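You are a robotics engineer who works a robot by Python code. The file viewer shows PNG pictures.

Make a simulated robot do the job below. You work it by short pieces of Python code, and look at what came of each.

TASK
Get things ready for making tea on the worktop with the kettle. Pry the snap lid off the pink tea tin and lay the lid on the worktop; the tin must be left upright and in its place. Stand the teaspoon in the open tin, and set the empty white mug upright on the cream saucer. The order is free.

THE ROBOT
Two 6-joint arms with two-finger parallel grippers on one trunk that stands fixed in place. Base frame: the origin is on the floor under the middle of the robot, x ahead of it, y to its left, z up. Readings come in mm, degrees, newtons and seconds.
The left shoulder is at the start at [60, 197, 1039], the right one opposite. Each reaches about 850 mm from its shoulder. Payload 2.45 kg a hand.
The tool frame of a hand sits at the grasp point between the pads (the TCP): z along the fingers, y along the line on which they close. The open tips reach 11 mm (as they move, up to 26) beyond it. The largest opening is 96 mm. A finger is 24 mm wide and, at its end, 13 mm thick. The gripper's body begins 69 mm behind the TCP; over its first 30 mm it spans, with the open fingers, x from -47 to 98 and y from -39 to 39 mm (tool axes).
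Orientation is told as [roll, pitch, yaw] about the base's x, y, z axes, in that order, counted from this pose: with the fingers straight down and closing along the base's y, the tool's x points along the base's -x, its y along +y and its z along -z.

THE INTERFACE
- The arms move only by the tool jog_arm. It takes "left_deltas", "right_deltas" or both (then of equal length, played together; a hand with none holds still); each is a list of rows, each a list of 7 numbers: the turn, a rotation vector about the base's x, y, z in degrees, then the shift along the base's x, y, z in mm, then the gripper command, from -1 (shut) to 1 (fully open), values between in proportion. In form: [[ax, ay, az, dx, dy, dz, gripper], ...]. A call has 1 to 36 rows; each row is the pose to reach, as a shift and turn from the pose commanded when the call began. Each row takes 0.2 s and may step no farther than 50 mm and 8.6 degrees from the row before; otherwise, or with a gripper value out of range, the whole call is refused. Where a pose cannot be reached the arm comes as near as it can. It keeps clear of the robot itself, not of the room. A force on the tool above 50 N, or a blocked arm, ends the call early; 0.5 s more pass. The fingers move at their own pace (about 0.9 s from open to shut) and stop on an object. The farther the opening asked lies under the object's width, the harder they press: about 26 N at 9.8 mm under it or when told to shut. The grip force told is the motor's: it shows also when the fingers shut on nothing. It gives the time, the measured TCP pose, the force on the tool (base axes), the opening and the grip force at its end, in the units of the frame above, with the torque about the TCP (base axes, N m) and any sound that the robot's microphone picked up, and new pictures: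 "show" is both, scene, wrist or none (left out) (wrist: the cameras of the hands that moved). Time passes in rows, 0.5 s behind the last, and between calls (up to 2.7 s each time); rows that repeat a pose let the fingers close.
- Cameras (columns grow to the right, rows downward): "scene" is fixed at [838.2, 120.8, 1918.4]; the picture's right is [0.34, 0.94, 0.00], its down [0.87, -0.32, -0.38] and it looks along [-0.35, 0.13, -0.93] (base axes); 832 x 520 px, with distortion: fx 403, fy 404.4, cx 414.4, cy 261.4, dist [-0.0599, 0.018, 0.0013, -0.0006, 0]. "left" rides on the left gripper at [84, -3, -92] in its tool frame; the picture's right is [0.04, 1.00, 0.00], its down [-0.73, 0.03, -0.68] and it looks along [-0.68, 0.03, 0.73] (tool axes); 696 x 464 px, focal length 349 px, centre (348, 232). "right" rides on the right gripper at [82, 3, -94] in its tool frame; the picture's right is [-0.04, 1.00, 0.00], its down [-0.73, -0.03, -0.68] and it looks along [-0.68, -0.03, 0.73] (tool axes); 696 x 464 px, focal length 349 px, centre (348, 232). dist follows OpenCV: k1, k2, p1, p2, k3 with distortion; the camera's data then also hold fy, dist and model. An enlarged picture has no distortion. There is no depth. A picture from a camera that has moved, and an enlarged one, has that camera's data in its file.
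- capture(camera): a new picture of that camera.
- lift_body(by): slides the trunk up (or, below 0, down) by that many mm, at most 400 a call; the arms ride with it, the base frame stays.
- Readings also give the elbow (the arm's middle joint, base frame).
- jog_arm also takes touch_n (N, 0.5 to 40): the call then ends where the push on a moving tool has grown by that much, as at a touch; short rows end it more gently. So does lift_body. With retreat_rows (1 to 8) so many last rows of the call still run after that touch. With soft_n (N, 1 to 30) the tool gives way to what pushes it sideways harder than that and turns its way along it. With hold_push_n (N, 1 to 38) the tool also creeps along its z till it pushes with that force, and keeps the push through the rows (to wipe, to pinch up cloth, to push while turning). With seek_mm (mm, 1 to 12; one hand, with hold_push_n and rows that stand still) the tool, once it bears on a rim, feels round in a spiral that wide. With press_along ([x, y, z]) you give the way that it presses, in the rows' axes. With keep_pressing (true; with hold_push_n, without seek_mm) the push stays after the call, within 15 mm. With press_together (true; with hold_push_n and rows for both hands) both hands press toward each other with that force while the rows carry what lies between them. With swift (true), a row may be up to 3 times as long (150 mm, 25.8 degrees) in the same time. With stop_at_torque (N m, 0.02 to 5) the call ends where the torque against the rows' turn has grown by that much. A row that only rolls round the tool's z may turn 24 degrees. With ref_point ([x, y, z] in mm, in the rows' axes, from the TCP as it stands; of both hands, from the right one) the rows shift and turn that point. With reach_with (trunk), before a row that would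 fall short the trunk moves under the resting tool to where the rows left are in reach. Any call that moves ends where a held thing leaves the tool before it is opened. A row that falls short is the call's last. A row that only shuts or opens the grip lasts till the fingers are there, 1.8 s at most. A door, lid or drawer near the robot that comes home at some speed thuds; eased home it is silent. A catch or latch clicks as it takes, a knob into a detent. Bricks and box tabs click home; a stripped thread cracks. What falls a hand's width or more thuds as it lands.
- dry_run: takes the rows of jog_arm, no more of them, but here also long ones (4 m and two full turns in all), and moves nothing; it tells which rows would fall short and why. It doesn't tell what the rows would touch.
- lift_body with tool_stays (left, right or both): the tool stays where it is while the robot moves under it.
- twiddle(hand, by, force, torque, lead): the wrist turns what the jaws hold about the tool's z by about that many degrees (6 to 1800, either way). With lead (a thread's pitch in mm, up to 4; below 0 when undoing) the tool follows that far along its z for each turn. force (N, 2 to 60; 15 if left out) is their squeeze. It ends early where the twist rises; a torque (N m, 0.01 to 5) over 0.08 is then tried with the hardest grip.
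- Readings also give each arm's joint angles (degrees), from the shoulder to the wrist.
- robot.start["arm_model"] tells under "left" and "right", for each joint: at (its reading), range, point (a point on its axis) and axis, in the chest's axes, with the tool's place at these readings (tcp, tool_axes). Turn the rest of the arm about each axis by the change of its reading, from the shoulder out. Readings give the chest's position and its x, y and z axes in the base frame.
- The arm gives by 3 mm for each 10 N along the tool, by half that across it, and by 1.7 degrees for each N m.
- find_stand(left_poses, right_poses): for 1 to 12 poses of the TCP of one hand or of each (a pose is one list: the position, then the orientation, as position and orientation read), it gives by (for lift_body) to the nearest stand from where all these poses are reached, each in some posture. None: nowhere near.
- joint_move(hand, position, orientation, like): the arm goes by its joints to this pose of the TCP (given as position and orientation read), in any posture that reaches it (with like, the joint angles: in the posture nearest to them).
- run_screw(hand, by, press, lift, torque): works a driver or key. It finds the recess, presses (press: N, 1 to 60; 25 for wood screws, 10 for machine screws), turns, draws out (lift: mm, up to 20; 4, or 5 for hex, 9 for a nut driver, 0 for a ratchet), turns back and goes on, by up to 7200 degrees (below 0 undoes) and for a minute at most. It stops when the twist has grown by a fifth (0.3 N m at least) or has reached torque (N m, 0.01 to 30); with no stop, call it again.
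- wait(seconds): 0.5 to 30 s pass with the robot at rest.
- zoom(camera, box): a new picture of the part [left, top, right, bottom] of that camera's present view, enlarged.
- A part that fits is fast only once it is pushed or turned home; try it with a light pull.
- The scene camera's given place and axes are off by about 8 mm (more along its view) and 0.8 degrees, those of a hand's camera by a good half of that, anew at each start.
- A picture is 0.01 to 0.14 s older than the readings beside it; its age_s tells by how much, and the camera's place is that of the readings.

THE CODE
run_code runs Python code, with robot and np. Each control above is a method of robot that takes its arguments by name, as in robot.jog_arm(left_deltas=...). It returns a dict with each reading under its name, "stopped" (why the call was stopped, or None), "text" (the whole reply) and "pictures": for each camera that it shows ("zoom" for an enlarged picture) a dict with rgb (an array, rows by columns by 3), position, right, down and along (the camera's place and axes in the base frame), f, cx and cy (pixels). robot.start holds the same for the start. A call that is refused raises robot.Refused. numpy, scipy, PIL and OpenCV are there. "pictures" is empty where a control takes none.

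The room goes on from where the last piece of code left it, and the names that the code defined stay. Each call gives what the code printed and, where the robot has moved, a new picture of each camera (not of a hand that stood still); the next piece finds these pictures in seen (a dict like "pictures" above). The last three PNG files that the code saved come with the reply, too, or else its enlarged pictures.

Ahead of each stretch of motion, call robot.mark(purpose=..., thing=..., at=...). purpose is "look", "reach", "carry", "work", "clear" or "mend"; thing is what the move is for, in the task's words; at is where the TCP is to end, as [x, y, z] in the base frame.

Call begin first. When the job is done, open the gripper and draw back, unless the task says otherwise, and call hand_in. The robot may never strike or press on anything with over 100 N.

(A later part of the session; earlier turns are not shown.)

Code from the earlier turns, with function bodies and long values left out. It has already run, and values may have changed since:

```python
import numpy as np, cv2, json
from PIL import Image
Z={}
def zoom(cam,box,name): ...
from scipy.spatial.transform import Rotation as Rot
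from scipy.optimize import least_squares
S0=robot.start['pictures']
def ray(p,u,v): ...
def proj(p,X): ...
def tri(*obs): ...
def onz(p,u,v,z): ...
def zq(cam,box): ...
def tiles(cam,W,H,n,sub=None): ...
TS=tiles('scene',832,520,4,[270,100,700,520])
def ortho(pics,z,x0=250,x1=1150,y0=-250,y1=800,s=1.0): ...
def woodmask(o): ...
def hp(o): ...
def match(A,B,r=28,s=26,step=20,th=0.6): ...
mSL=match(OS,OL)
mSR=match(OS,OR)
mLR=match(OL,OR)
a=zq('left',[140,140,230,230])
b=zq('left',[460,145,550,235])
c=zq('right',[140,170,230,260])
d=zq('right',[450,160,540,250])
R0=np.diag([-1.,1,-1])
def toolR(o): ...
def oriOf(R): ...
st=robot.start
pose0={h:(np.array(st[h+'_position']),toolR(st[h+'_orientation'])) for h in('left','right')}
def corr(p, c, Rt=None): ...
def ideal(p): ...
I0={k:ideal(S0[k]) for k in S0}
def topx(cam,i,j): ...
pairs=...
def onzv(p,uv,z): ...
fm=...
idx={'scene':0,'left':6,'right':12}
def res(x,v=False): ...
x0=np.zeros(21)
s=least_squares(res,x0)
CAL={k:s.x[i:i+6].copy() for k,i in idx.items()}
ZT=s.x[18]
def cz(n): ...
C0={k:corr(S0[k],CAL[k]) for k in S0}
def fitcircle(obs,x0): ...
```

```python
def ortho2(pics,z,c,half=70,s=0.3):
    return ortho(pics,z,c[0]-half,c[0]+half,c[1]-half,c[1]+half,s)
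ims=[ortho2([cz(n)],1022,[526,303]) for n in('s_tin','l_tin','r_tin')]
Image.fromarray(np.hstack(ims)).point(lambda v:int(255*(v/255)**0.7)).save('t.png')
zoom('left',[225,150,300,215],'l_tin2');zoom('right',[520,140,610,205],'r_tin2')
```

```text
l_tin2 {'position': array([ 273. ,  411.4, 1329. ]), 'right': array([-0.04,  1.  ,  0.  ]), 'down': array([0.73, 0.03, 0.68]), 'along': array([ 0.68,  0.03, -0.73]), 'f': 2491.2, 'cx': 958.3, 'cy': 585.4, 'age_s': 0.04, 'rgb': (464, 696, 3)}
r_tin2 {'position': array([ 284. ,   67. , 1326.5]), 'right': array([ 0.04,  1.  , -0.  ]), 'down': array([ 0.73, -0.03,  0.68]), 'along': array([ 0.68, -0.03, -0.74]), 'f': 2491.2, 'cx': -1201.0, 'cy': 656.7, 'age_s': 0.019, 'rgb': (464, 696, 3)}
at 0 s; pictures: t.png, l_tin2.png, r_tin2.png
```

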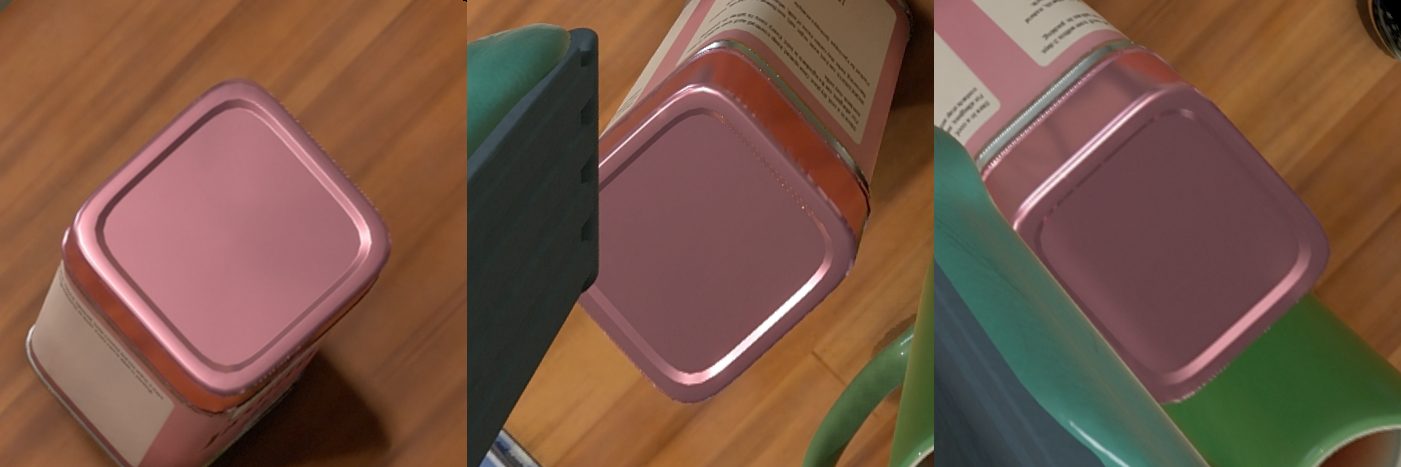

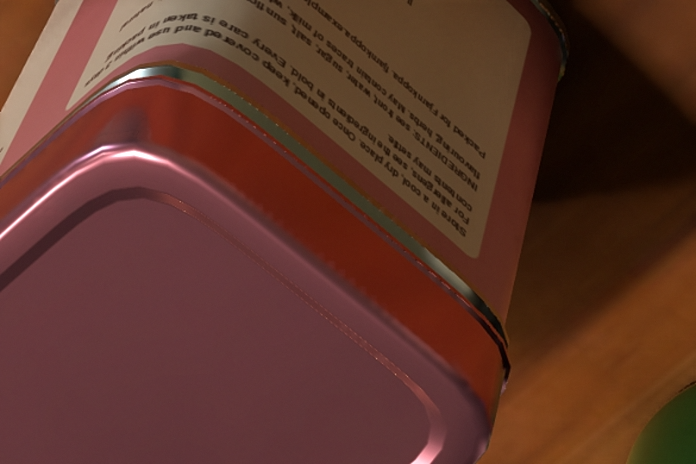

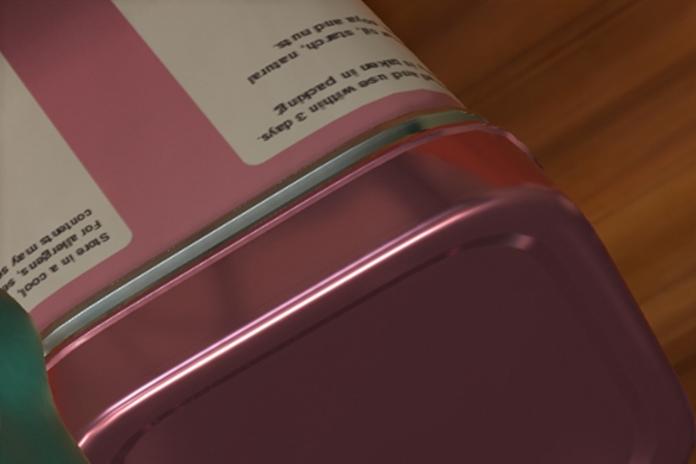

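```python
def sd(P,c,yaw,a,b,rc):
    cs,sn=np.cos(np.radians(yaw)),np.sin(np.radians(yaw))
    d=P[:2]-c;q=np.abs([cs*d[0]+sn*d[1],-sn*d[0]+cs*d[1]])-[a-rc,b-rc]
    return np.linalg.norm(np.maximum(q,0))+min(q.max(),0)-rc
def rsq(c,yaw,a,b,rc,z):
    P=[]
    for k,(sx,sy) in enumerate([(1,1),(-1,1),(-1,-1),(1,-1)]):
        for t in np.radians(np.linspace(90*k,90*k+90,8)):
            P.append([sx*(a-rc)+rc*np.cos(t),sy*(b-rc)+rc*np.sin(t),0])
    return Rot.from_euler('z',yaw,degrees=True).apply(P)+[c[0],c[1],z]
top=[('s_tin',[(310,180),(340,127),(372,108),(440,133),(500,160),(527,190)]),('l_tin',[(230,366),(280,401),(312,412),(370,382),(420,345)]),('r_tin',[(500,237),(529,295),(500,332),(430,370),(380,396)])]
bot=[('s_tin',[(276,350),(285,369),(340,397),(400,426),(425,432)]),('l_tin',[(345,48),(390,72),(440,121),(463,148),(280,93),(250,127)]),('r_tin',[(157,150),(200,107),(260,64),(315,40)])]
def r(x):
    return [sd(onz(cz(n),u,v,x[6]),x[:2],x[2],x[3],x[4],x[5]) for n,L in top for u,v in L]+[sd(onz(cz(n),u,v,ZT+1.5),x[:2],x[2],x[3]+x[7],x[4]+x[7],x[5]+x[7]) for n,L in bot for u,v in L]
s2=least_squares(r,[526,303,45,38,38,13,1021,0]);print(s2.x,s2.fun)
T=s2.x
def overlay(p,curves,col=(0,255,0)):
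    im=p['rgb'].copy()
    for c in curves: cv2.polylines(im,[np.round(proj(p,c)*16).astype(np.int32)],True,col,1,cv2.LINE_AA,4)
    return im
cv=[rsq(T[:2],T[2],T[3],T[4],T[5],z) for z in(T[6],1005,1000,ZT)]
Image.fromarray(np.hstack([overlay(cz(n),cv) for n in('l_tin2','r_tin2')])).save('t.png')
for n,L in(('l_tin2',[(300,143),(300,131),(300,124),(300,205)]),('r_tin2',[(270,213),(270,203),(270,190),(270,297)])):
    for u,v in L:
        zs=np.arange(1030,980,-0.1);d=np.array([sd(onz(cz(n),u,v,z),T[:2],*T[2:6]) for z in zs]);print(n,u,v,zs[np.argmax(d<0)])
print('edge',[onz(C0['scene'],u,v,ZT) for u,v in[(275,518),(380,313),(465,146)]])
print('edge',[onz(cz('s_spoon'),u,v,ZT) for u,v in[(260,0),(0,501)]],[onz(cz('s_mug'),u,v,ZT) for u,v in[(366,0),(102,518)]])
print('kettle switch',tri((cz('s_spoon'),546,150),(C0['left'],562,35)))
print('pan handle end',[onz(cz('s_lh'),508,458,z) for z in(980,1000,1020)],'pan',[onz(cz('s_lh'),u,v,1000) for u,v in[(785,150),(635,256),(640,47)]])
```

```text
[ 527.4   302.92   42.87   36.88   36.72   14.34 1025.67    0.75] [ 0.93  0.4  -0.23 -0.15  0.01  0.28 -0.21  0.44 -0.47 -0.51 -0.26 -0.07 -0.89 -0.35  0.51  0.56  0.46  0.22 -0.56 -0.53  0.83  0.23  1.41  0.33 -0.36  0.97
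  0.03  0.12 -1.54 -1.09 -0.52]
l_tin2 300 143 1001.0000000000264
l_tin2 300 131 998.4000000000287
l_tin2 300 124 996.9000000000301
l_tin2 300 205 1014.1000000000145
r_tin2 270 213 1004.4000000000233
r_tin2 270 203 1002.500000000025
r_tin2 270 190 1000.1000000000272
r_tin2 270 297 1019.5000000000095
edge [array([ 890.22, -227.5 ,  908.44]), array([530.84, 133.05, 908.44]), array([115.07, 547.15, 908.44])]
edge [array([154.48, 505.86, 908.44]), array([460.97, 197.32, 908.44])] [array([687.19, -27.  , 908.44]), array([ 815.12, -153.94,  908.44])]
kettle switch (array([364.5 , 624.15, 949.52]), [0.0, 0.0])
pan handle end [array([253.5 , 559.64, 980.  ]), array([ 265.93,  550.31, 1000.  ]), array([ 278.35,  540.99, 1020.  ])] pan [array([ 145.62,  753.9 , 1000.  ]), array([ 179.56,  656.35, 1000.  ]), array([  60.08,  716.33, 1000.  ])]
at 0 s; pictures: t.png
```

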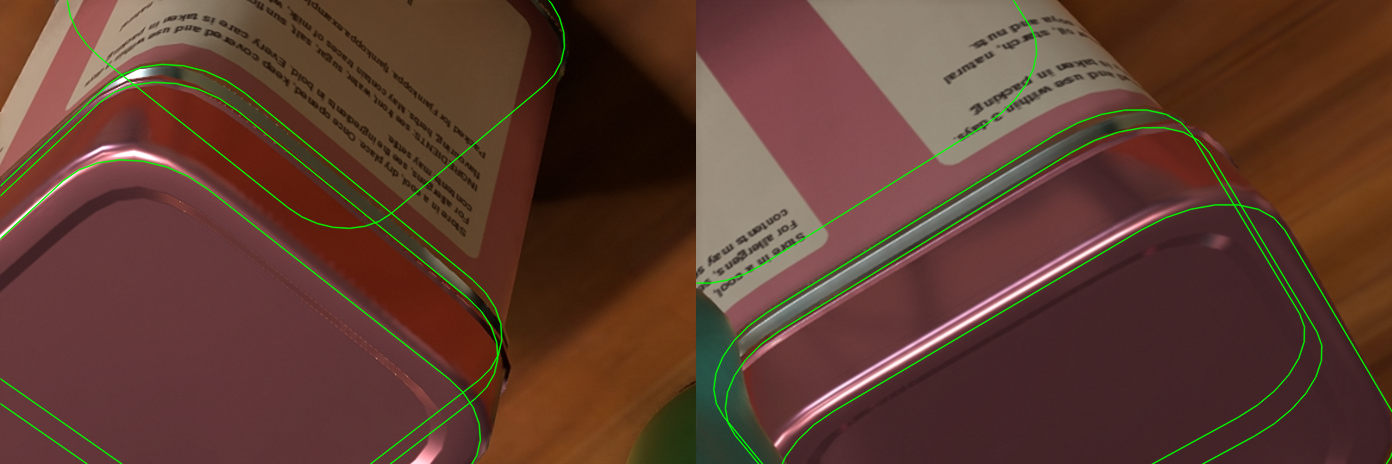

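```python
p=zoom('scene',[460,92,545,190],'s_pan');Image.fromarray(p['rgb']).point(lambda v:int(255*(v/255)**0.6)).save('s_pan.png')
p=zoom('scene',[425,55,510,150],'s_cam');Image.fromarray(p['rgb']).point(lambda v:int(255*(v/255)**0.6)).save('s_cam.png')
O=ortho([C0['scene']]+[corr(p,CAL['scene']) for p in TS],ZT,0,1000,-250,950)
for x in range(0,1000,100):
    cv2.line(O,(0,x),(1200,x),(90,90,90),1);cv2.putText(O,'x%d'%x,(2,x+12),0,0.45,(255,255,0))
for y in range(-200,950,100):
    cv2.line(O,(y+250,0),(y+250,1000),(90,90,90),1);cv2.putText(O,'y%d'%y,(y+252,995),0,0.45,(255,255,0))
Image.fromarray(O).save('map.png')
```

```text
s_pan {'position': array([ 838.2,  120.8, 1918.4]), 'right': array([0.34, 0.94, 0.  ]), 'down': array([ 0.87, -0.32, -0.38]), 'along': array([-0.35,  0.13, -0.93]), 'f': 2077.9, 'cx': -44.8, 'cy': 886.7, 'age_s': 0.019, 'rgb': (518, 832, 3)}
s_cam {'position': array([ 838.2,  120.8, 1918.4]), 'right': array([0.34, 0.94, 0.  ]), 'down': array([ 0.87, -0.32, -0.38]), 'along': array([-0.35,  0.13, -0.93]), 'f': 2126.6, 'cx': 130.2, 'cy': 1107.6, 'age_s': 0.019, 'rgb': (518, 832, 3)}
at 0 s; pictures: s_pan.png, s_cam.png, map.png
```

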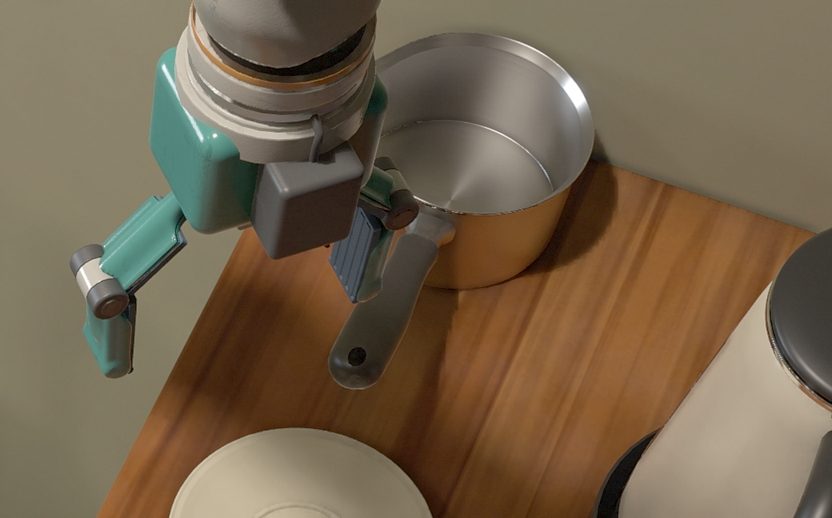

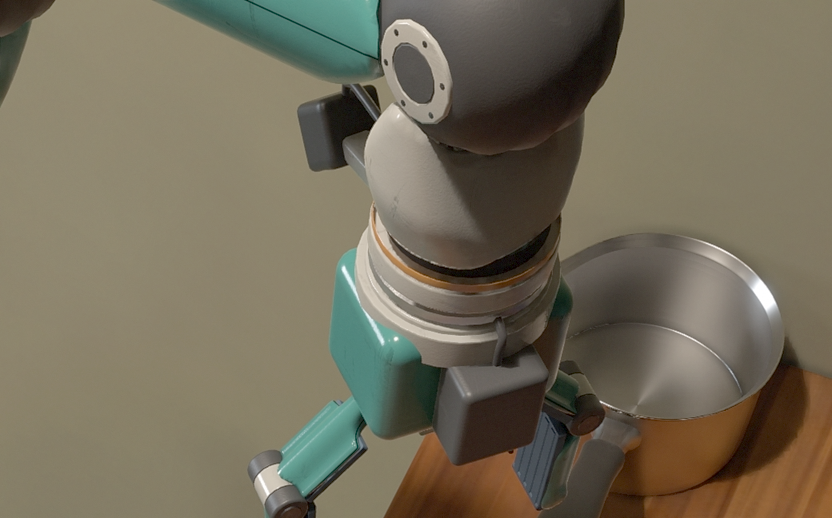

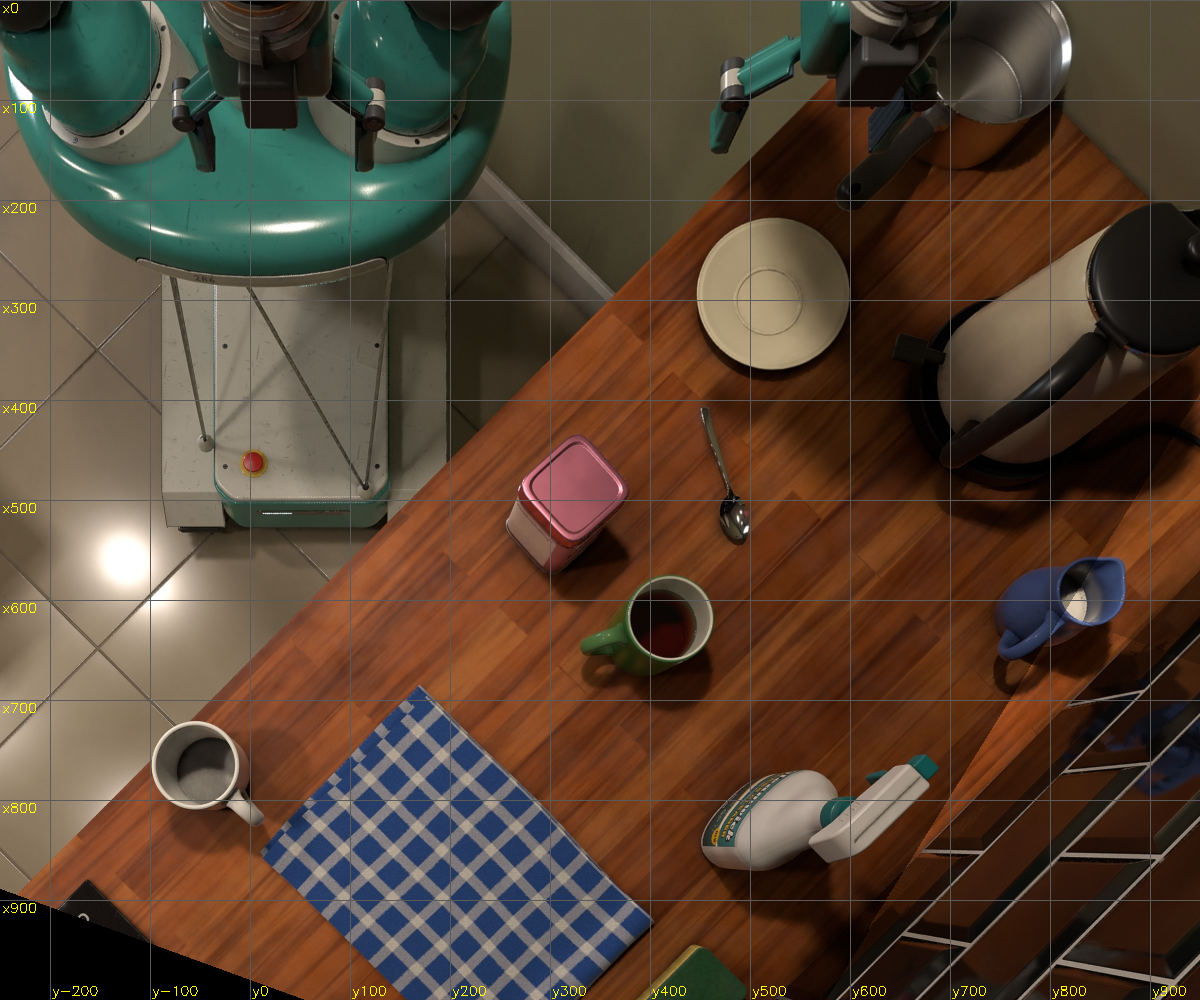

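```python
print('pan',fitcircle([(cz('s_pan'),[(593,125),(470,214),(470,33),(556,63),(560,189),(400,50)])],[110,690,985,70])[0], onz(cz('s_pan'),451,201,911))
for z in(970,980,990,1000):
    P=np.array([onz(cz('s_pan'),u,v,z)[:2] for u,v in[(593,125),(470,214),(470,33),(556,63),(560,189),(400,50)]])
    print(z,least_squares(lambda x:np.linalg.norm(P-x[:2],axis=1)-x[2],[110,690,70]).x,onz(cz('s_pan'),429,226,z),onz(cz('s_pan'),349,388,z))
AM=robot.start['arm_model'];CH=np.array(st['chest position'])
def fk(h,q,ch=None,full=False):
    ch=CH if ch is None else ch
    m=AM[h];R=np.eye(3);t=np.zeros(3);pts=[]
    for i in range(7):
        p=np.array(m['point'][i]);pts.append(R@p+t+ch)
        a=np.array(m['axis'][i])
        if not a.any(): continue
        Ri=Rot.from_rotvec(a/np.linalg.norm(a)*np.radians(q[i]-m['at'][i])).as_matrix()
        t=R@(p-Ri@p)+t;R=R@Ri
    P=R@np.array(m['tcp'])+t+ch;Rt=R@np.array(m['tool_axes']).T
    return (P,Rt,np.array(pts)) if full else (P,Rt)
def ik(h,P,R,q0,ch=None):
    J=[0,1,3,4,5,6]
    def r(x):
        q=np.zeros(7);q[J]=x;p,Rt=fk(h,q,ch)
        return np.r_[p-P,200*Rot.from_matrix(Rt@R.T).as_rotvec(),1e-3*(x-np.array(q0)[J])]
    s=least_squares(r,np.array(q0,float)[J],method='lm');q=np.zeros(7);q[J]=s.x
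    return q,np.linalg.norm(s.fun[:6])
def YT(yaw,t,roll=0): return Rot.from_euler('xyz',[roll,-t,yaw],degrees=True).as_matrix()@R0
def az(a): return np.array([np.cos(np.radians(a)),np.sin(np.radians(a)),0])
UP=np.array([0,0,1.])
TIN=np.array([527.,303,0]);U=az(43);V=az(133)
q0={h:np.array(st[h+'_joint angles']) for h in('left','right')}
for dz in(0,-100,70):
  q=q0['right']
  for t in(0,20,40,50,55,60,63,70):
    q,e=ik('right',TIN-10*U+975*UP if t>30 else np.array([420,160,1100.]),YT(43,t),q,CH+dz*UP);print(dz,t,q,round(e,1))
print(ik('left',TIN+1024*UP,YT(43,0),q0['left']))
```

```text
pan [ 833.34  124.59 1913.04    0.  ] [104.71 705.24 911.  ]
970 [ 98.98 709.7   68.2 ] [159.62 651.52 970.  ] [246.11 562.46 970.  ]
980 [106.77 703.49  67.48] [166.76 645.93 980.  ] [252.34 557.81 980.  ]
990 [114.56 697.29  66.76] [173.91 640.34 990.  ] [258.56 553.17 990.  ]
1000 [122.34 691.08  66.03] [ 181.05  634.76 1000.  ] [ 264.79  548.53 1000.  ]
0 0 [-50.17  49.62   0.    56.81 -12.68  89.27   9.1 ] 0.0
0 20 [-51.18  34.49   0.    84.56 -17.87  57.72  14.8 ] 0.0
0 40 [-48.91  60.51   0.    72.92 -36.81  25.32  31.42] 0.0
0 50 [-48.62  58.1    0.    83.77 -82.26  14.12  76.53] 0.0
0 55 [ -48.38   57.74    0.     88.06 -117.81   15.07  111.75] 0.0
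0 60 [ -48.09   57.91    0.     91.67 -141.47   20.21  134.99] 0.0
0 63 [ -47.88   58.24    0.     93.52 -150.06   24.24  143.27] 0.0
0 70 [ -47.31   59.68    0.     96.9  -161.88   34.57  154.2 ] 0.0
-100 0 [-52.4   61.7    0.    13.14 -14.11 119.07   3.85] 7.7
-100 20 [-53.58  35.95   0.    62.7  -15.56  77.92  10.85] 0.0
-100 40 [-51.19  55.99   0.    61.51 -25.11  40.01  19.21] 0.0
-100 50 [-51.05  51.41   0.    75.46 -42.59  23.13  36.75] 0.0
-100 55 [-50.9   50.12   0.    80.99 -62.42  16.93  56.44] 0.0
-100 60 [-50.69  49.4    0.    85.75 -94.72  14.37  88.48] 0.0
-100 63 [ -50.54   49.23    0.     88.27 -115.18   15.33  108.74] 0.0
-100 70 [ -50.09   49.54    0.     93.21 -145.89   22.68  138.84] 0.0
70 0 [-48.55  49.78   0.    70.17 -13.53  75.76  10.72] 0.0
70 20 [-49.34  37.09   0.    94.56 -21.17  45.33  18.36] 0.0
70 40 [-47.19  66.22   0.    76.26 -52.05  17.98  46.39] 0.0
70 50 [ -46.76   64.94    0.     85.67 -118.58   14.7   112.35] 0.0
70 55 [ -46.46   65.1     0.     89.26 -142.41   19.95  135.73] 0.0
70 60 [ -46.09   65.76    0.     92.17 -155.11   26.89  147.87] 0.0
70 63 [ -45.84   66.38    0.     93.59 -159.96   31.34  152.33] 0.0
70 70 [ -45.17   68.42    0.     95.93 -167.4    41.88  158.65] 0.0
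(array([  3.38,  27.25,   0.  ,  80.21, -21.03,  72.5 ,  46.01]), np.float64(3.435486536398234e-05))
at 0 s; pictures: none, as the robot has not moved
```

```python
RG=YT(43,63);PG=TIN-10*U+975*UP;PPRE=PG-75*RG[:,2]
qpre,e=ik('right',PPRE,RG,[-48,45,0,100,30,-24,-37]);print(PPRE,qpre,e)
qg,e=ik('right',PG,RG,qpre);print(qg,e)
for a in np.linspace(0,1,11):
    P,R,pts=fk('right',q0['right']*(1-a)+qpre*a,full=True);print(P,oriOf(R),pts[5],pts[3], P-(pose0['right'][0]*(1-a)+PPRE*a))
CUR={h:[pose0[h][0].copy(),pose0[h][1].copy(),1.0] for h in pose0}
def row(h,P,R,g):
    P0,Rc,_=CUR[h]
    return [float(v) for v in np.r_[Rot.from_matrix(R@Rc.T).as_rotvec(degrees=True),P-P0,g]]
r=robot.dry_run(right_deltas=[row('right',PPRE,RG,1),row('right',PG,RG,1),row('right',PG,RG,0.6)],left_deltas=[row('left',pose0['left'][0],pose0['left'][1],1),row('left',TIN-4*U+1090*UP,YT(43,0),1),row('left',TIN-4*U+1024*UP,YT(43,0),1)])
print(r['text'])
q=q0['left']
for n,P,R in[('lid',TIN+1024*UP,YT(43,0)),('lay',[604,177,926],YT(43,0)),('premug',[700,-42,1030],YT(3,50)),('mug',[767,-38,972],YT(3,50)),('mugup',[740,0,1100],YT(10,50)),('mid',[540,240,1130],YT(70,50)),('sauc',[308,512,980],YT(137,50)),('back',[380,445,1060],YT(137,50)),('prespoon',[430,460,1020],YT(60,30)),('spoon',[440,462,932],YT(13.7,20)),('up',[480,380,1150],YT(50,-20)),('ins0',[527,303,1170],YT(88,-55)),('ins',[527,303,1030],YT(88,-55))]:
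    q,e=ik('left',np.array(P,float),R,q);print(n,q,round(e,1),fk('left',q,full=True)[2][[3,5]].ravel())
```

```text
[ 470.81  250.61 1009.05] [-50.02  46.27   0.   109.92  29.12 -28.54 -33.66] 7.149030319011212e-06
[-47.89  58.25   0.    93.49  29.98 -24.22 -36.76] 1.0358622745360055e-05
[ 365.48   64.91 1234.72] [ 0.06  0.01 -0.07] [ 365.44   64.72 1456.32] [ 189.46 -132.34 1343.38] [-1.02  2.01  2.22]
[ 377.15  113.95 1202.73] [ 7.55 -2.61  9.85] [ 372.19   83.61 1422.18] [ 193.93 -126.25 1340.1 ] [ 0.22 32.28 -7.43]
[ 384.75  160.07 1173.72] [14.4  -7.04 17.81] [ 376.47   99.59 1386.74] [ 198.34 -120.23 1336.64] [ -2.61  59.62 -14.09]
[ 390.42  201.46 1147.84] [ 20.26 -12.96  23.55] [ 378.26  112.52 1350.44] [ 202.71 -114.27 1332.98] [ -7.38  82.25 -17.63]
[ 396.22  236.54 1124.75] [ 24.89 -19.95  27.11] [ 377.58  122.33 1313.73] [ 207.02 -108.39 1329.15] [-12.    98.56 -18.37]
[ 403.77  263.89 1103.73] [ 28.08 -27.58  28.75] [ 374.47  128.96 1277.06] [ 211.27 -102.58 1325.13] [-14.89 107.14 -17.04]
[ 413.95  282.26 1083.92] [ 29.56 -35.5   29.02] [ 369.    132.44 1240.88] [ 215.45  -96.86 1320.93] [-15.14 106.74 -14.51]
[ 426.82  290.61 1064.56] [ 28.83 -43.4   28.8 ] [ 361.3   132.78 1205.64] [ 219.57  -91.21 1316.56] [-12.7   96.32 -11.52]
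[ 441.62  288.19 1045.33] [ 24.93 -51.02  29.48] [ 351.5   130.07 1171.76] [ 223.62  -85.64 1312.02] [-8.33 75.13 -8.41]
[ 456.9   274.74 1026.5 ] [ 16.14 -57.9   33.24] [ 339.78  124.44 1139.64] [ 227.6   -80.17 1307.3 ] [-3.48 42.91 -4.89]
[ 470.81  250.61 1009.05] [ -0. -63.  43.] [ 326.33  116.04 1109.67] [ 231.5   -74.78 1302.42] [0. 0. 0.]
right hand would fall short: row 1, 2, 3 (row 1: the arm would meet the robot's body; short by 85.0 mm and 21.0 degrees; no clear posture reaches the last pose from here; with reach_with the robot looks for a place from which the rows are in reach)
lid [  3.38  27.25   0.    80.21 -21.03  72.5   46.01] 0.0 [ 244.76  305.07 1299.71  527.04  303.   1245.6 ]
lay [ -6.    49.14   0.    67.85 -21.77  66.8   58.34] 0.0 [ 335.2   237.09 1229.63  604.04  176.99 1147.6 ]
premug [-30.76  53.68   0.    70.32 -72.28  40.05  76.82] 0.0 [ 310.17  116.8  1249.56  530.48  -50.92 1172.45]
mug [-25.49  69.13   0.    48.26 -65.35  38.21  64.44] 0.0 [ 354.11   96.25 1168.14  597.49  -46.92 1114.46]
mugup [-28.96  57.31   0.    47.43 -58.14  51.8   57.96] 0.0 [ 323.6   113.18 1230.93  572.84  -29.51 1242.46]
mid [-24.33  28.81   0.    88.14 -67.78  87.42 110.7 ] 0.0 [ 235.6   218.56 1325.8   481.96   80.46 1272.43]
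sauc [ 22.94  22.13   0.   106.6  -61.16  85.47 147.06] 0.0 [ 206.7   358.31 1296.6   432.17  396.21 1122.41]
back [  8.58  25.39   0.    89.76 -53.85 103.02 142.23] 0.0 [ 233.91  321.45 1299.94  504.17  329.22 1202.41]
prespoon [ 17.05   4.88   0.   115.04 -59.4   44.16  79.08] 0.0 [ 121.28  329.28 1343.14  374.63  364.03 1211.91]
spoon [ 32.66  13.31   0.   112.57 -21.2   25.61  -5.58] 0.0 [ 154.23  363.85 1316.77  366.41  444.07 1140.25]
up [ 13.89  36.76   0.    32.35  -8.58 121.96  34.52] 0.0 [ 282.41  334.62 1252.29  528.76  438.08 1358.22]
ins0 [ 20.87  61.29   0.   -11.29  47.58 134.72 100.6 ] 0.0 [ 350.65  346.78 1123.08  533.37  484.41 1297.11]
ins [ 25.77  85.32   0.   -37.19  49.68 138.72  99.07] 0.0 [ 363.52  333.05  981.44  533.37  484.41 1157.11]
at 0 s; pictures: scene
```

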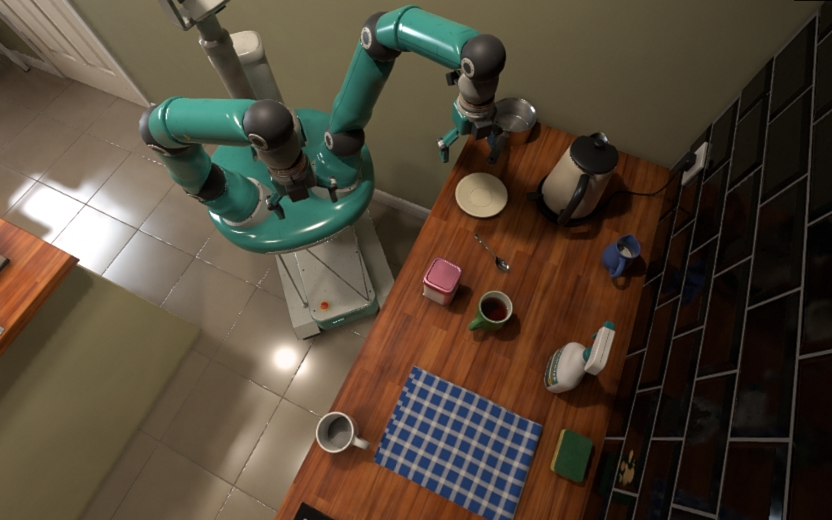

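```python
def dr(h,L):
    return robot.dry_run(**{h+'_deltas':[row(h,np.array(P,float),R,g) for P,R,g in L]})['text']
for t in(30,40,45,50,55,60,63,70,80):
    print(t,dr('right',[(PG,YT(43,t),1)]))
print('pre',dr('right',[(PPRE,RG,1),(PG,RG,1)]))
print('left',dr('left',[(TIN-4*U+1090*UP,YT(43,0),1),(TIN-4*U+1024*UP,YT(43,0),1)]))
print(robot.find_stand(right_poses=[list(map(float,np.r_[PG,oriOf(RG)]))])['text'])
```

```text
30 right hand would fall short: row 1 (row 1: the arm would meet the robot's body; short by 333.0 mm and 46.0 degrees; no clear posture reaches the last pose from here; with reach_with the robot looks for a place from which the rows are in reach)
40 right hand would fall short: row 1 (row 1: the arm would meet the robot's body; short by 307.0 mm and 47.0 degrees; no clear posture reaches the last pose from here; with reach_with the robot looks for a place from which the rows are in reach)
45 right hand would fall short: row 1 (row 1: the arm would meet the robot's body; short by 287.0 mm and 46.0 degrees; no clear posture reaches the last pose from here; with reach_with the robot looks for a place from which the rows are in reach)
50 right hand would fall short: row 1 (row 1: the arm would meet the robot's body; short by 262.0 mm and 45.0 degrees; no clear posture reaches the last pose from here; with reach_with the robot looks for a place from which the rows are in reach)
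55 right hand would fall short: row 1 (row 1: the arm would meet the robot's body; short by 237.0 mm and 43.0 degrees; no clear posture reaches the last pose from here; with reach_with the robot looks for a place from which the rows are in reach)
60 right hand would fall short: row 1 (row 1: the arm would meet the robot's body; short by 214.0 mm and 40.0 degrees; no clear posture reaches the last pose from here; with reach_with the robot looks for a place from which the rows are in reach)
63 right hand would fall short: row 1 (row 1: the arm would meet the robot's body; short by 202.0 mm and 39.0 degrees; no clear posture reaches the last pose from here; with reach_with the robot looks for a place from which the rows are in reach)
70 right hand would fall short: row 1 (row 1: the arm would meet the robot's body; short by 181.0 mm and 38.0 degrees; no clear posture reaches the last pose from here; it does with the tool turned by [8.0, 7.0, 28.0] degrees about the base axes; with reach_with the robot looks for a place from which the rows are in reach)
80 right hand would fall short: row 1 (row 1: the arm would meet the robot's body; short by 166.0 mm and 38.0 degrees; no clear posture reaches the last pose from here; it does with the tool turned by [4.0, 4.0, 30.0] degrees about the base axes; with reach_with the robot looks for a place from which the rows are in reach)
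pre right hand would fall short: row 1, 2 (row 1: the arm would meet the robot's body; short by 85.0 mm and 21.0 degrees; no clear posture reaches the last pose from here; with reach_with the robot looks for a place from which the rows are in reach)
left every row is in reach
by: None
at 0 s; pictures: scene
```

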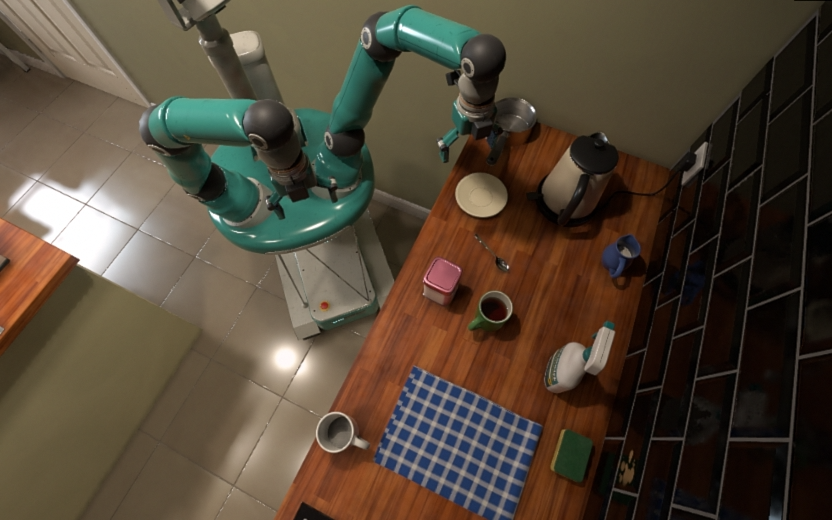

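```python
import time
P0r=pose0['right'][0]
t0=time.time()
for d in[(0,200,0),(200,0,0),(0,0,-250),(150,150,-100),(0,200,-200),(100,200,-250),(0,50,0),(0,100,-100)]:
    print(d,dr('right',[(P0r+d,YT(0,0),1)])[:170])
print(time.time()-t0)
for yw in(20,43): print(yw,dr('right',[(P0r,YT(yw,0),1)])[:170])
Lfar=np.array([150,600,1250.])
r=robot.dry_run(right_deltas=[row('right',P0r,YT(0,0),1),row('right',PPRE,RG,1),row('right',PG,RG,0.6)],left_deltas=[row('left',Lfar,YT(40,0),1)]*3)
print(r['text'])
print(r.keys())
```

```text
(0, 200, 0) right hand would fall short: row 1 (row 1: the arm would meet the robot's body; short by 190.0 mm and 0.0 degrees; no clear posture reaches the last pose from here; with 
(200, 0, 0) right hand would fall short: row 1 (row 1: the arm would meet the robot's body; short by 183.0 mm and 0.0 degrees; no clear posture reaches the last pose from here; with 
(0, 0, -250) every row is in reach
(150, 150, -100) right hand would fall short: row 1 (row 1: the arm would meet the robot's body; short by 221.0 mm and 0.0 degrees; no clear posture reaches the last pose from here; with 
(0, 200, -200) right hand would fall short: row 1 (row 1: the arm would meet the robot's body; short by 253.0 mm and 0.0 degrees; no clear posture reaches the last pose from here; with 
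(100, 200, -250) right hand would fall short: row 1 (row 1: the arm would meet the robot's body; short by 308.0 mm and 0.0 degrees; no clear posture reaches the last pose from here; with 
(0, 50, 0) right hand would fall short: row 1 (row 1: the arm would meet the robot's body; short by 40.0 mm and 0.0 degrees; no clear posture reaches the last pose from here; it doe
(0, 100, -100) right hand would fall short: row 1 (row 1: the arm would meet the robot's body; short by 112.0 mm and 0.0 degrees; no clear posture reaches the last pose from here; it do
2.5899453163146973
20 every row is in reach
43 every row is in reach
right hand would fall short: row 2, 3 (row 2: the arm would meet the robot's body; short by 82.0 mm and 20.0 degrees; no clear posture reaches the last pose from here; with reach_with the robot looks for a place from which the rows are in reach)
dict_keys(['stopped', 'text', 'right hand would fall short', 'pictures'])
at 0 s; pictures: scene
```

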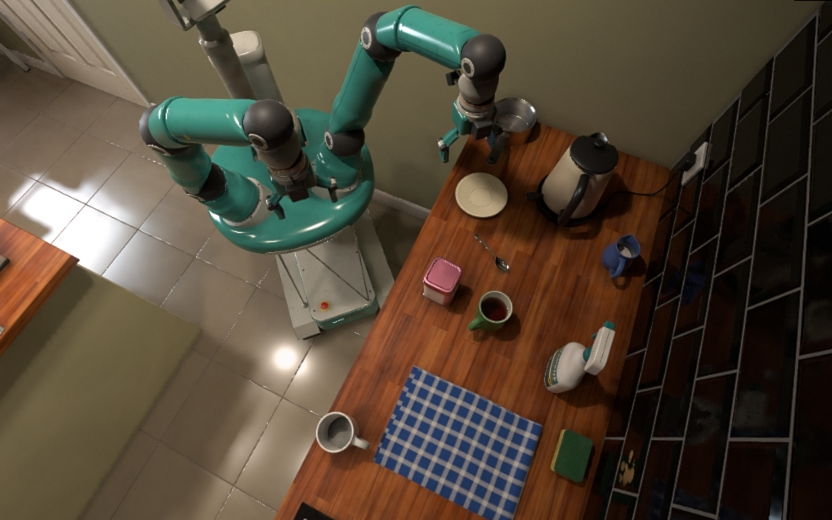

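```python
import re
def short(t):
    m=re.search(r'short by ([\d.]+) mm',t);return float(m.group(1)) if m else 0.
OFF={h:pose0[h][0]-fk(h,q0[h])[0] for h in q0}
def probe(h,via,P,R,Rvia=None):
    via=np.array(via,float);P=np.array(P,float)
    t=dr(h,[(via,R,1),(P,R,1)])
    s_=short(t);Ps=P-(P-via)/np.linalg.norm(P-via)*s_
    q,e=ik(h,via-OFF[h],R,q0[h]);q,e=ik(h,Ps-OFF[h],R,q);pts=fk(h,q,full=True)[2]
    print(Ps,q,'elb',pts[3],'wr',pts[5],t[28:85])
for d in[(0,200,0),(200,0,0),(150,150,-100),(0,200,-200),(100,200,-250)]: probe('right',P0r,P0r+d,YT(0,0))
for via,P in[((366,-100,1230),(700,-100,1230)),((366,-100,1000),(700,-100,1000)),((366,-100,1000),(366,400,1000)),((500,-100,1000),(500,400,1000)),((600,-150,950),(600,400,950)),((300,-100,1000),(300,400,1000)),((400,-100,850),(400,400,850)),((250,-100,1230),(250,400,1230))]: probe('right',via,P,YT(0,0))
```

```text
[ 366.5   73.9 1232.5] [-52.55  34.23   0.    54.5  -12.59 107.06  50.52] elb [ 192.64 -121.76 1339.6 ] wr [ 365.4    75.95 1456.32]  row 2 (row 2: the arm would meet the robot's body; short
[ 383.5   62.9 1232.5] [-50.3   35.04   0.    52.3  -13.3  107.91  47.9 ] elb [ 201.63 -123.08 1335.81] wr [ 382.4    64.95 1456.32]  row 2 (row 2: the arm would meet the robot's body; short
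[ 375.15   71.55 1226.73] [-51.48  34.58   0.    54.81 -12.84 106.18  49.59] elb [ 196.81 -122.51 1337.91] wr [ 374.05   73.6  1450.55]  row 2 (row 2: the arm would meet the robot's body; short
[ 366.5    84.71 1210.69] [-52.73  34.14   0.    59.51 -12.26 102.29  51.81] elb [ 191.83 -121.79 1339.96] wr [ 365.4    86.76 1434.51]  row 2 (row 2: the arm would meet the robot's body; short
[ 374.67   79.24 1212.07] [-51.68  34.5    0.    58.24 -12.59 102.95  50.55] elb [ 196.01 -122.42 1338.25] wr [ 373.57   81.29 1435.89]  row 2 (row 2: the arm would meet the robot's body; short
[ 507. -100. 1230.] [-27.73  40.54   0.    30.87 -19.88 116.81  19.98] elb [ 276.79 -168.46 1295.45] wr [ 505.92  -97.91 1453.82]  row 2 (row 2: joint 5 at its end (1 is at the shoulder);
[ 651. -100. 1000.] [-14.77  71.02   0.    13.15 -19.72 100.32  11.94] elb [ 377.64 -143.27 1138.61] wr [ 648.38  -98.15 1223.6 ]  row 2 (row 2: the arm is stretched; short by 49.0 mm and
[ 366.   95. 1000.] [-48.02  36.49   0.    98.14 -15.13  61.43  57.17] elb [ 212.52 -122.13 1330.13] wr [ 364.9    97.04 1223.82]  row 2 (row 2: the arm would meet the robot's body; short
[ 500.   99. 1000.] [-37.97  52.77   0.    65.26 -16.23  75.23  43.97] elb [ 287.39  -89.3  1263.6 ] wr [ 498.9   101.06 1223.82]  row 2 (row 2: the arm would meet the robot's body; short
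[600.  81. 950.] [-29.78  76.22   0.    23.78 -17.31  90.29  31.27] elb [ 349.91  -55.88 1138.5 ] wr [ 598.91   83.08 1173.82]  row 2 (row 2: the arm would meet the robot's body; short
[ 300.  109. 1000.] [-55.84  33.04   0.   106.28 -13.08  58.19  64.47] elb [ 179.45 -120.62 1344.78] wr [ 298.9   111.03 1223.82]  row 2 (row 2: the arm would meet the robot's body; short
[400.  78. 850.] [-38.69  51.13   0.   104.3  -24.54  40.09  59.71] elb [ 281.14  -92.43 1271.17] wr [ 398.9    80.03 1073.82]  row 2 (row 2: the arm would meet the robot's body; short
[ 250.  128. 1230.] [-67.17  30.24   0.    65.57  -7.82 102.68  66.71] elb [ 137.58 -116.52 1356.95] wr [ 248.9   130.02 1453.82]  row 2 (row 2: the arm would meet the robot's body; short
at 0 s; pictures: scene
```

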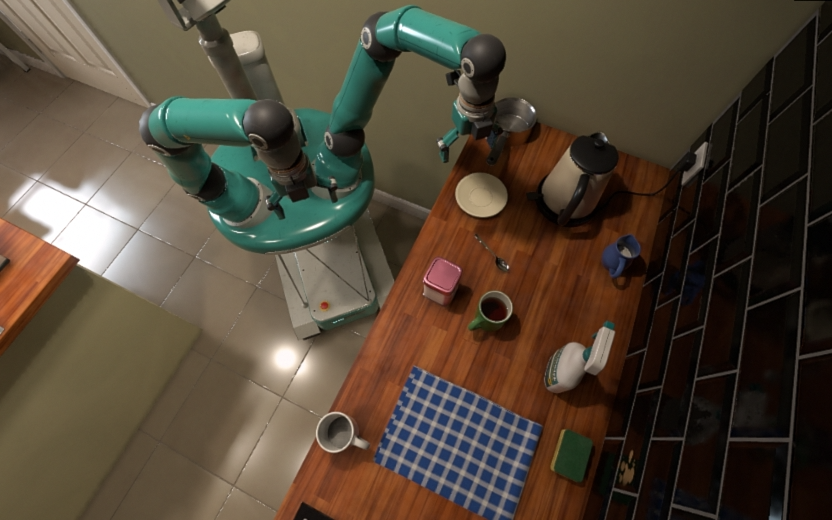

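```python
def ony(p,u,v,y):
    o,d=ray(p,u,v);return o+d*(y-o[1])/d[1]
Pl,Rl=pose0['left']
for w in(13,21):
    print('cam',w,[Rl.T@(ony(cz('s_cam'),u,v,Pl[1]-3-w)-Pl) for u,v in[(298,104),(309,169),(318,115),(332,165)]])
print('knuckle',[Rl.T@(onz(cz('s_pan'),u,v,z)-Pl) for u,v in[(112,305)] for z in(1275,1280,1285,1290)])
o,d=ray(cz('s_cam'),624,20);W=fk('left',q0['left'],full=True)[2][5];print('ball',np.linalg.norm(np.cross(W-o,d)))
for dz in(0,60,100,140):
  for yaw in(60,65):
    Rr=YT(yaw,65);P=TIN-14*az(yaw)+(977+dz)*UP
    via=P+[0,-90,0]
    t=dr('right',[((430,30,1150),YT(30,30),1),(via,Rr,1),(P,Rr,1)])
    q,e=ik('right',P+[0,-short(t),0],Rr,[-40,45,0,95,-90,30,90])
    print(dz,yaw,q,t[:140])
```

```text
cam 13 [array([ 105.66,  -16.19, -107.72]), array([ 91.7 , -16.16, -90.26]), array([  88.19,  -16.21, -117.46]), array([  73.05,  -16.19, -108.32])]
cam 21 [array([  88.63,  -24.22, -124.31]), array([  75.08,  -24.19, -107.36]), array([  71.67,  -24.23, -133.77]), array([  56.98,  -24.22, -124.9 ])]
knuckle [array([-14.25, -62.28, -38.59]), array([-17.88, -64.07, -43.59]), array([-21.52, -65.87, -48.59]), array([-25.15, -67.66, -53.58])]
ball 33.11653062632779
0 60 [-29.75  46.34   0.   110.   -38.65 -27.61   6.37] right hand would fall short: row 2, 3 (row 2: the arm can't take that pose from this posture; short by 106.0 mm and 18.0 degrees; no clear p
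0 65 [-27.68  46.87   0.   107.41 -54.09 -27.74  17.24] right hand would fall short: row 2, 3 (row 2: the arm can't take that pose from this posture; short by 106.0 mm and 20.0 degrees; no clear p
60 60 [-35.56  42.88   0.   103.43 -44.31 -18.21  18.03] right hand would fall short: row 2, 3 (row 2: the arm can't take that pose from this posture; short by 73.0 mm and 15.0 degrees; no clear po
60 65 [-33.79  43.84   0.   100.61 -64.36 -19.96  34.18] right hand would fall short: row 2, 3 (row 2: the arm can't take that pose from this posture; short by 70.0 mm and 15.0 degrees; no clear po
100 60 [-38.85  41.48   0.    97.82 -57.1  -12.17  33.98] right hand would fall short: row 2, 3 (row 2: the arm can't take that pose from this posture; short by 53.0 mm and 12.0 degrees; no clear po
100 65 [-40.46  47.08   0.    88.59 -83.78 -13.27  59.73] right hand would fall short: row 3 (row 3: the arm would meet the robot's body; short by 11.0 mm and 0.0 degrees; no clear posture reaches t
140 60 [-42.83  42.52   0.    88.86 -96.39  -7.3   76.63] right hand would fall short: row 3 (row 3: the arm would meet the robot's body; short by 21.0 mm and 0.0 degrees; no clear posture reaches t
140 65 [ -41.73   44.65    0.     84.66 -110.61  -13.13   88.14] right hand would fall short: row 3 (row 3: the arm would meet the robot's body; short by 10.0 mm and 0.0 degrees; no clear posture reaches t
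at 0 s; pictures: scene
```

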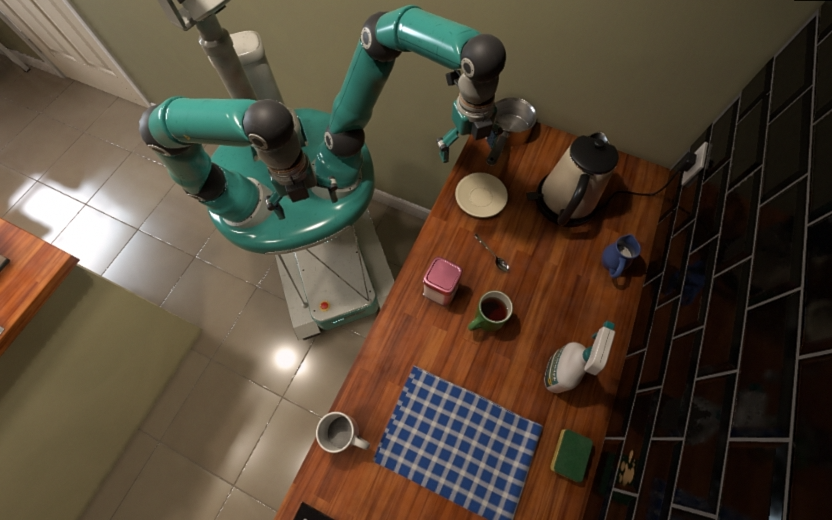

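```python
from scipy.interpolate import PchipInterpolator
from scipy.spatial.transform import Slerp
DZ=100
YW=64;U2=az(YW);V2=az(YW+90);TIN2=TIN+[0,-15,0]
RG=YT(YW,68);PG=TIN2-16*U2+979*UP;PPRE=PG-62*U2+22*UP
def dr2(Ls,Rs,dz=0):
    return robot.dry_run(left_deltas=[row('left',np.array(P,float)+dz*UP,R,g) for P,R,g in Ls],right_deltas=[row('right',np.array(P,float)+dz*UP,R,g) for P,R,g in Rs])['text']
Rs=[((420,120,1090),YT(45,30),1),(PPRE,RG,1),(PPRE,RG,1),(PPRE,RG,1),(PG,RG,1),(PG,RG,.55),(PG,RG,.55),(PG,RG,.55)]
Ls=[((440,360,1120),YT(20,0),1),(TIN-5*U+1070*UP,YT(43,0),.9),(TIN-5*U+1027*UP,YT(43,0),.6),(TIN2-5*U2+1027*UP,YT(YW,0),.6),(TIN2-5*U2+1027*UP,YT(YW,0),.6),(TIN2-5*U2+1027*UP,YT(YW,0),.6),(TIN2-5*U2+1035*UP,YT(YW,0,-8),.6),(TIN2-5*U2+1065*UP,YT(YW,0,0),.6)]
print(dr2(Ls,Rs,DZ))
q=q0['right'];ch=CH-DZ*UP
Ps=P0r-DZ*UP
for a in np.linspace(0,1,15):
    P=Ps*(1-a)+PPRE*a;R=YT(YW*(1-(1-a)**2),68*a)
    q,e=ik('right',P,R,q,ch);print(P,q)
for a in np.linspace(0,1,5):
    q,e=ik('right',PPRE*(1-a)+PG*a,RG,q,ch);print(q)
```

```text
every row is in reach
[ 366.5   62.9 1132.5] [-51.54  31.94   0.    58.02 -12.78 105.63  49.78]
[ 375.52   73.97 1123.11] [-52.71  31.07   0.    61.99 -15.64  99.28  42.2 ]
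[ 384.54   85.04 1113.71] [-53.4   29.68   0.    66.77 -17.67  91.81  35.51]
[ 393.57   96.11 1104.32] [-53.57  28.08   0.    71.87 -18.96  83.6   29.48]
[ 402.59  107.18 1094.93] [-53.23  26.5    0.    76.97 -19.59  74.93  23.85]
[ 411.61  118.26 1085.54] [-52.41  25.15   0.    81.85 -19.53  65.99  18.4 ]
[ 420.63  129.33 1076.14] [-51.16  24.17   0.    86.35 -18.7   56.93  12.88]
[ 429.65  140.4  1066.75] [-49.58  23.66   0.    90.38 -16.92  47.9    7.  ]
[ 438.68  151.47 1057.36] [-47.75  23.69   0.    93.91 -13.84  39.03   0.32]
[ 447.7   162.54 1047.96] [-45.81  24.3    0.    96.91  -8.69  30.46  -7.94]
[ 456.72  173.61 1038.57] [-43.86  25.48   0.    99.39   0.21  22.45 -19.51]
[ 465.74  184.68 1029.18] [-42.    27.2    0.   101.38  17.12  15.53 -38.66]
[ 474.76  195.75 1019.79] [-40.31  29.44   0.   102.9   50.36  11.35 -73.72]
[ 483.79  206.82 1010.39] [ -38.87   32.14    0.    103.99   92.     12.48 -116.77]
[ 492.81  217.89 1001.  ] [ -37.73   35.27    0.    104.66  117.81   17.69 -143.57]
[ -37.73   35.27    0.    104.66  117.81   17.69 -143.57]
[ -38.34   37.95    0.    101.79  118.31   17.26 -143.61]
[ -38.91   40.64    0.     98.75  118.31   16.77 -143.15]
[ -39.45   43.35    0.     95.53  117.77   16.21 -142.16]
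[ -39.97   46.08    0.     92.13  116.62   15.61 -140.57]
at 0 s; pictures: scene
```

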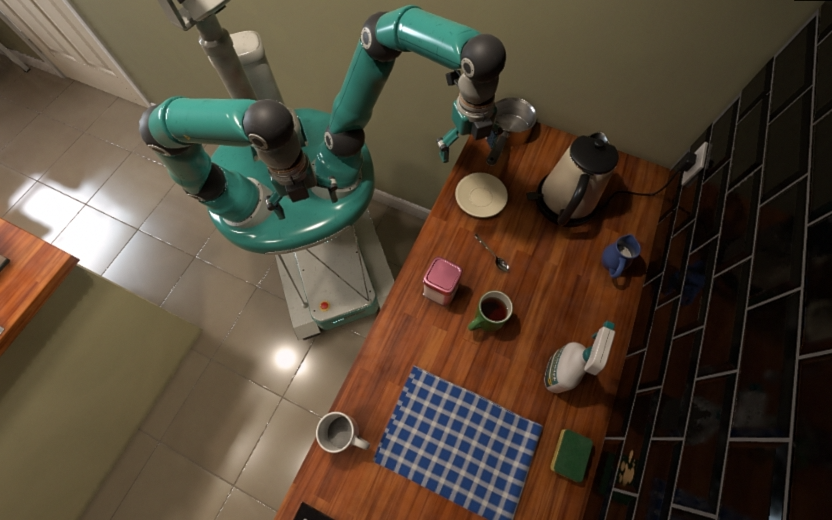

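```python
Q={h:q0[h].copy() for h in q0};LAST=None
def upd(r,sync=()):
    global LAST,CH
    LAST=r;CH=np.array(r['chest position'])
    for h in('left','right'):
        if h+'_joint angles' in r: Q[h]=np.array(r[h+'_joint angles'])
        if h in sync: CUR[h][0]=np.array(r[h+'_position']);CUR[h][1]=toolR(r[h+'_orientation'])
def rep(r,hs=('left','right')):
    print('t',r['t'],'stopped',r['stopped'],'chest',r['chest position'][2],{k:v for k,v in r.items() if 'sound' in k or 'hear' in k})
    for h in hs: print(h,r[h+'_position'],r[h+'_orientation'],'F',r[h+'_wrist_force'],'M',r[h+'_moment'],'w',r[h+'_gripper_width'],'gf',r[h+'_finger_force'],'q',r[h+'_joint angles'])
def spline(W):
    # W: waypoints (P,[roll,pitch,yaw],g) -> smooth function of s in 0..1
    A=np.array([np.r_[P,o,g] for P,o,g in W],float)
    d=np.r_[0,np.cumsum(np.linalg.norm(np.diff(A[:,:3],axis=0),axis=1)+2*np.linalg.norm(np.diff(A[:,3:6],axis=0),axis=1)+1e-3)]
    f=PchipInterpolator(d/d[-1],A)
    return lambda s:(f(s)[:3],toolR(f(s)[3:6]),float(np.clip(f(s)[6],-1,1)))
def here(h): return (CUR[h][0].copy(),oriOf(CUR[h][1]),CUR[h][2])
def plan(h,f,v=35,w=7,jv=12,n=None):
    ss=np.linspace(0,1,61);L=[f(s) for s in ss];q=Q[h];qs=[]
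    for P,R,g in L: q,e=ik(h,P-OFF[h],R,q);qs.append(q)
    c=[0]
    for i in range(1,len(ss)):
        c.append(c[-1]+max(np.linalg.norm(L[i][0]-L[i-1][0])/v,np.degrees(Rot.from_matrix(L[i][1]@L[i-1][1].T).magnitude())/w,np.abs(qs[i]-qs[i-1]).max()/jv,1e-6))
    n=n or max(3,int(np.ceil(c[-1]+2)))
    wt=np.minimum(1,np.minimum(np.arange(1,n+1),np.arange(n,0,-1))/3);u=np.cumsum(wt)/wt.sum()
    plan.qs=np.array(qs)
    return [f(s) for s in np.interp(u*c[-1],c,ss)]
def go(left=None,right=None,dry=False,sync=True,**kw):
    a={h+'_deltas':[row(h,*x) for x in L] for h,L in(('left',left),('right',right)) if L}
    if dry: return robot.dry_run(**a)['text']
    r=robot.jog_arm(**a,**kw);hs=[h for h,L in(('left',left),('right',right)) if L]
    for h,L in(('left',left),('right',right)):
        if L: CUR[h]=[np.array(L[-1][0],float),L[-1][1].copy(),L[-1][2]]
    upd(r,hs if (sync or r['stopped']) else ());rep(r,hs);return r
robot.mark(purpose='reach',thing='pink tea tin and its lid',at=[float(v) for v in TIN-5*U+1027*UP])
r=robot.lift_body(by=-DZ);upd(r,('left','right'));rep(r)
Ps=CUR['right'][0].copy()
fr=lambda a:(Ps*(1-a)+PPRE*a,YT(YW*(1-(1-a)**2),68*a),1.0)
Rr=plan('right',fr,jv=14)
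fl=spline([here('left'),(TIN-5*U+[-25,16,1092],[0,0,39],.92),(TIN-5*U+1060*UP,[0,0,43],.9)])
Ll=plan('left',fl,n=len(Rr))
t=go(Ll,Rr,dry=True);print(len(Rr),t)
if 'every row' in t: r=go(Ll,Rr)
```

```text
t 1.6 stopped None chest 956.2 {}
left [355.9, 415.4, 1154.7] [-0.1, 0.0, 0.0] F [0.0, -0.4, 0.9] M [-0.01, 0.01, 0.0] w 95.8 gf 0.1 q [11.6, 2.3, 0.0, 66.3, -20.5, 106.1, -18.3]
right [366.3, 63.4, 1151.8] [0.0, 0.0, 0.1] F [-0.3, 0.1, 0.4] M [-0.01, -0.01, -0.02] w 95.9 gf 0.0 q [-51.8, 32.4, 0.0, 56.9, -12.7, 106.3, 49.9]
23 every row is in reach
t 7.3 stopped None chest 956.2 {}
left [523.3, 300.9, 1060.5] [0.2, 0.2, 43.1] F [0.0, 0.0, 1.0] M [0.0, 0.02, -0.02] w 93.0 gf 0.0 q [-1.8, 26.8, 0.0, 58.4, -20.2, 95.4, 43.2]
right [490.2, 218.5, 1000.6] [0.4, -67.8, 63.4] F [-0.3, 0.5, -0.7] M [0.0, -0.02, -0.01] w 95.9 gf 0.1 q [-37.6, 36.6, 0.0, 106.2, 125.0, 19.0, -151.0]
at 7 s; pictures: scene, right, left
```

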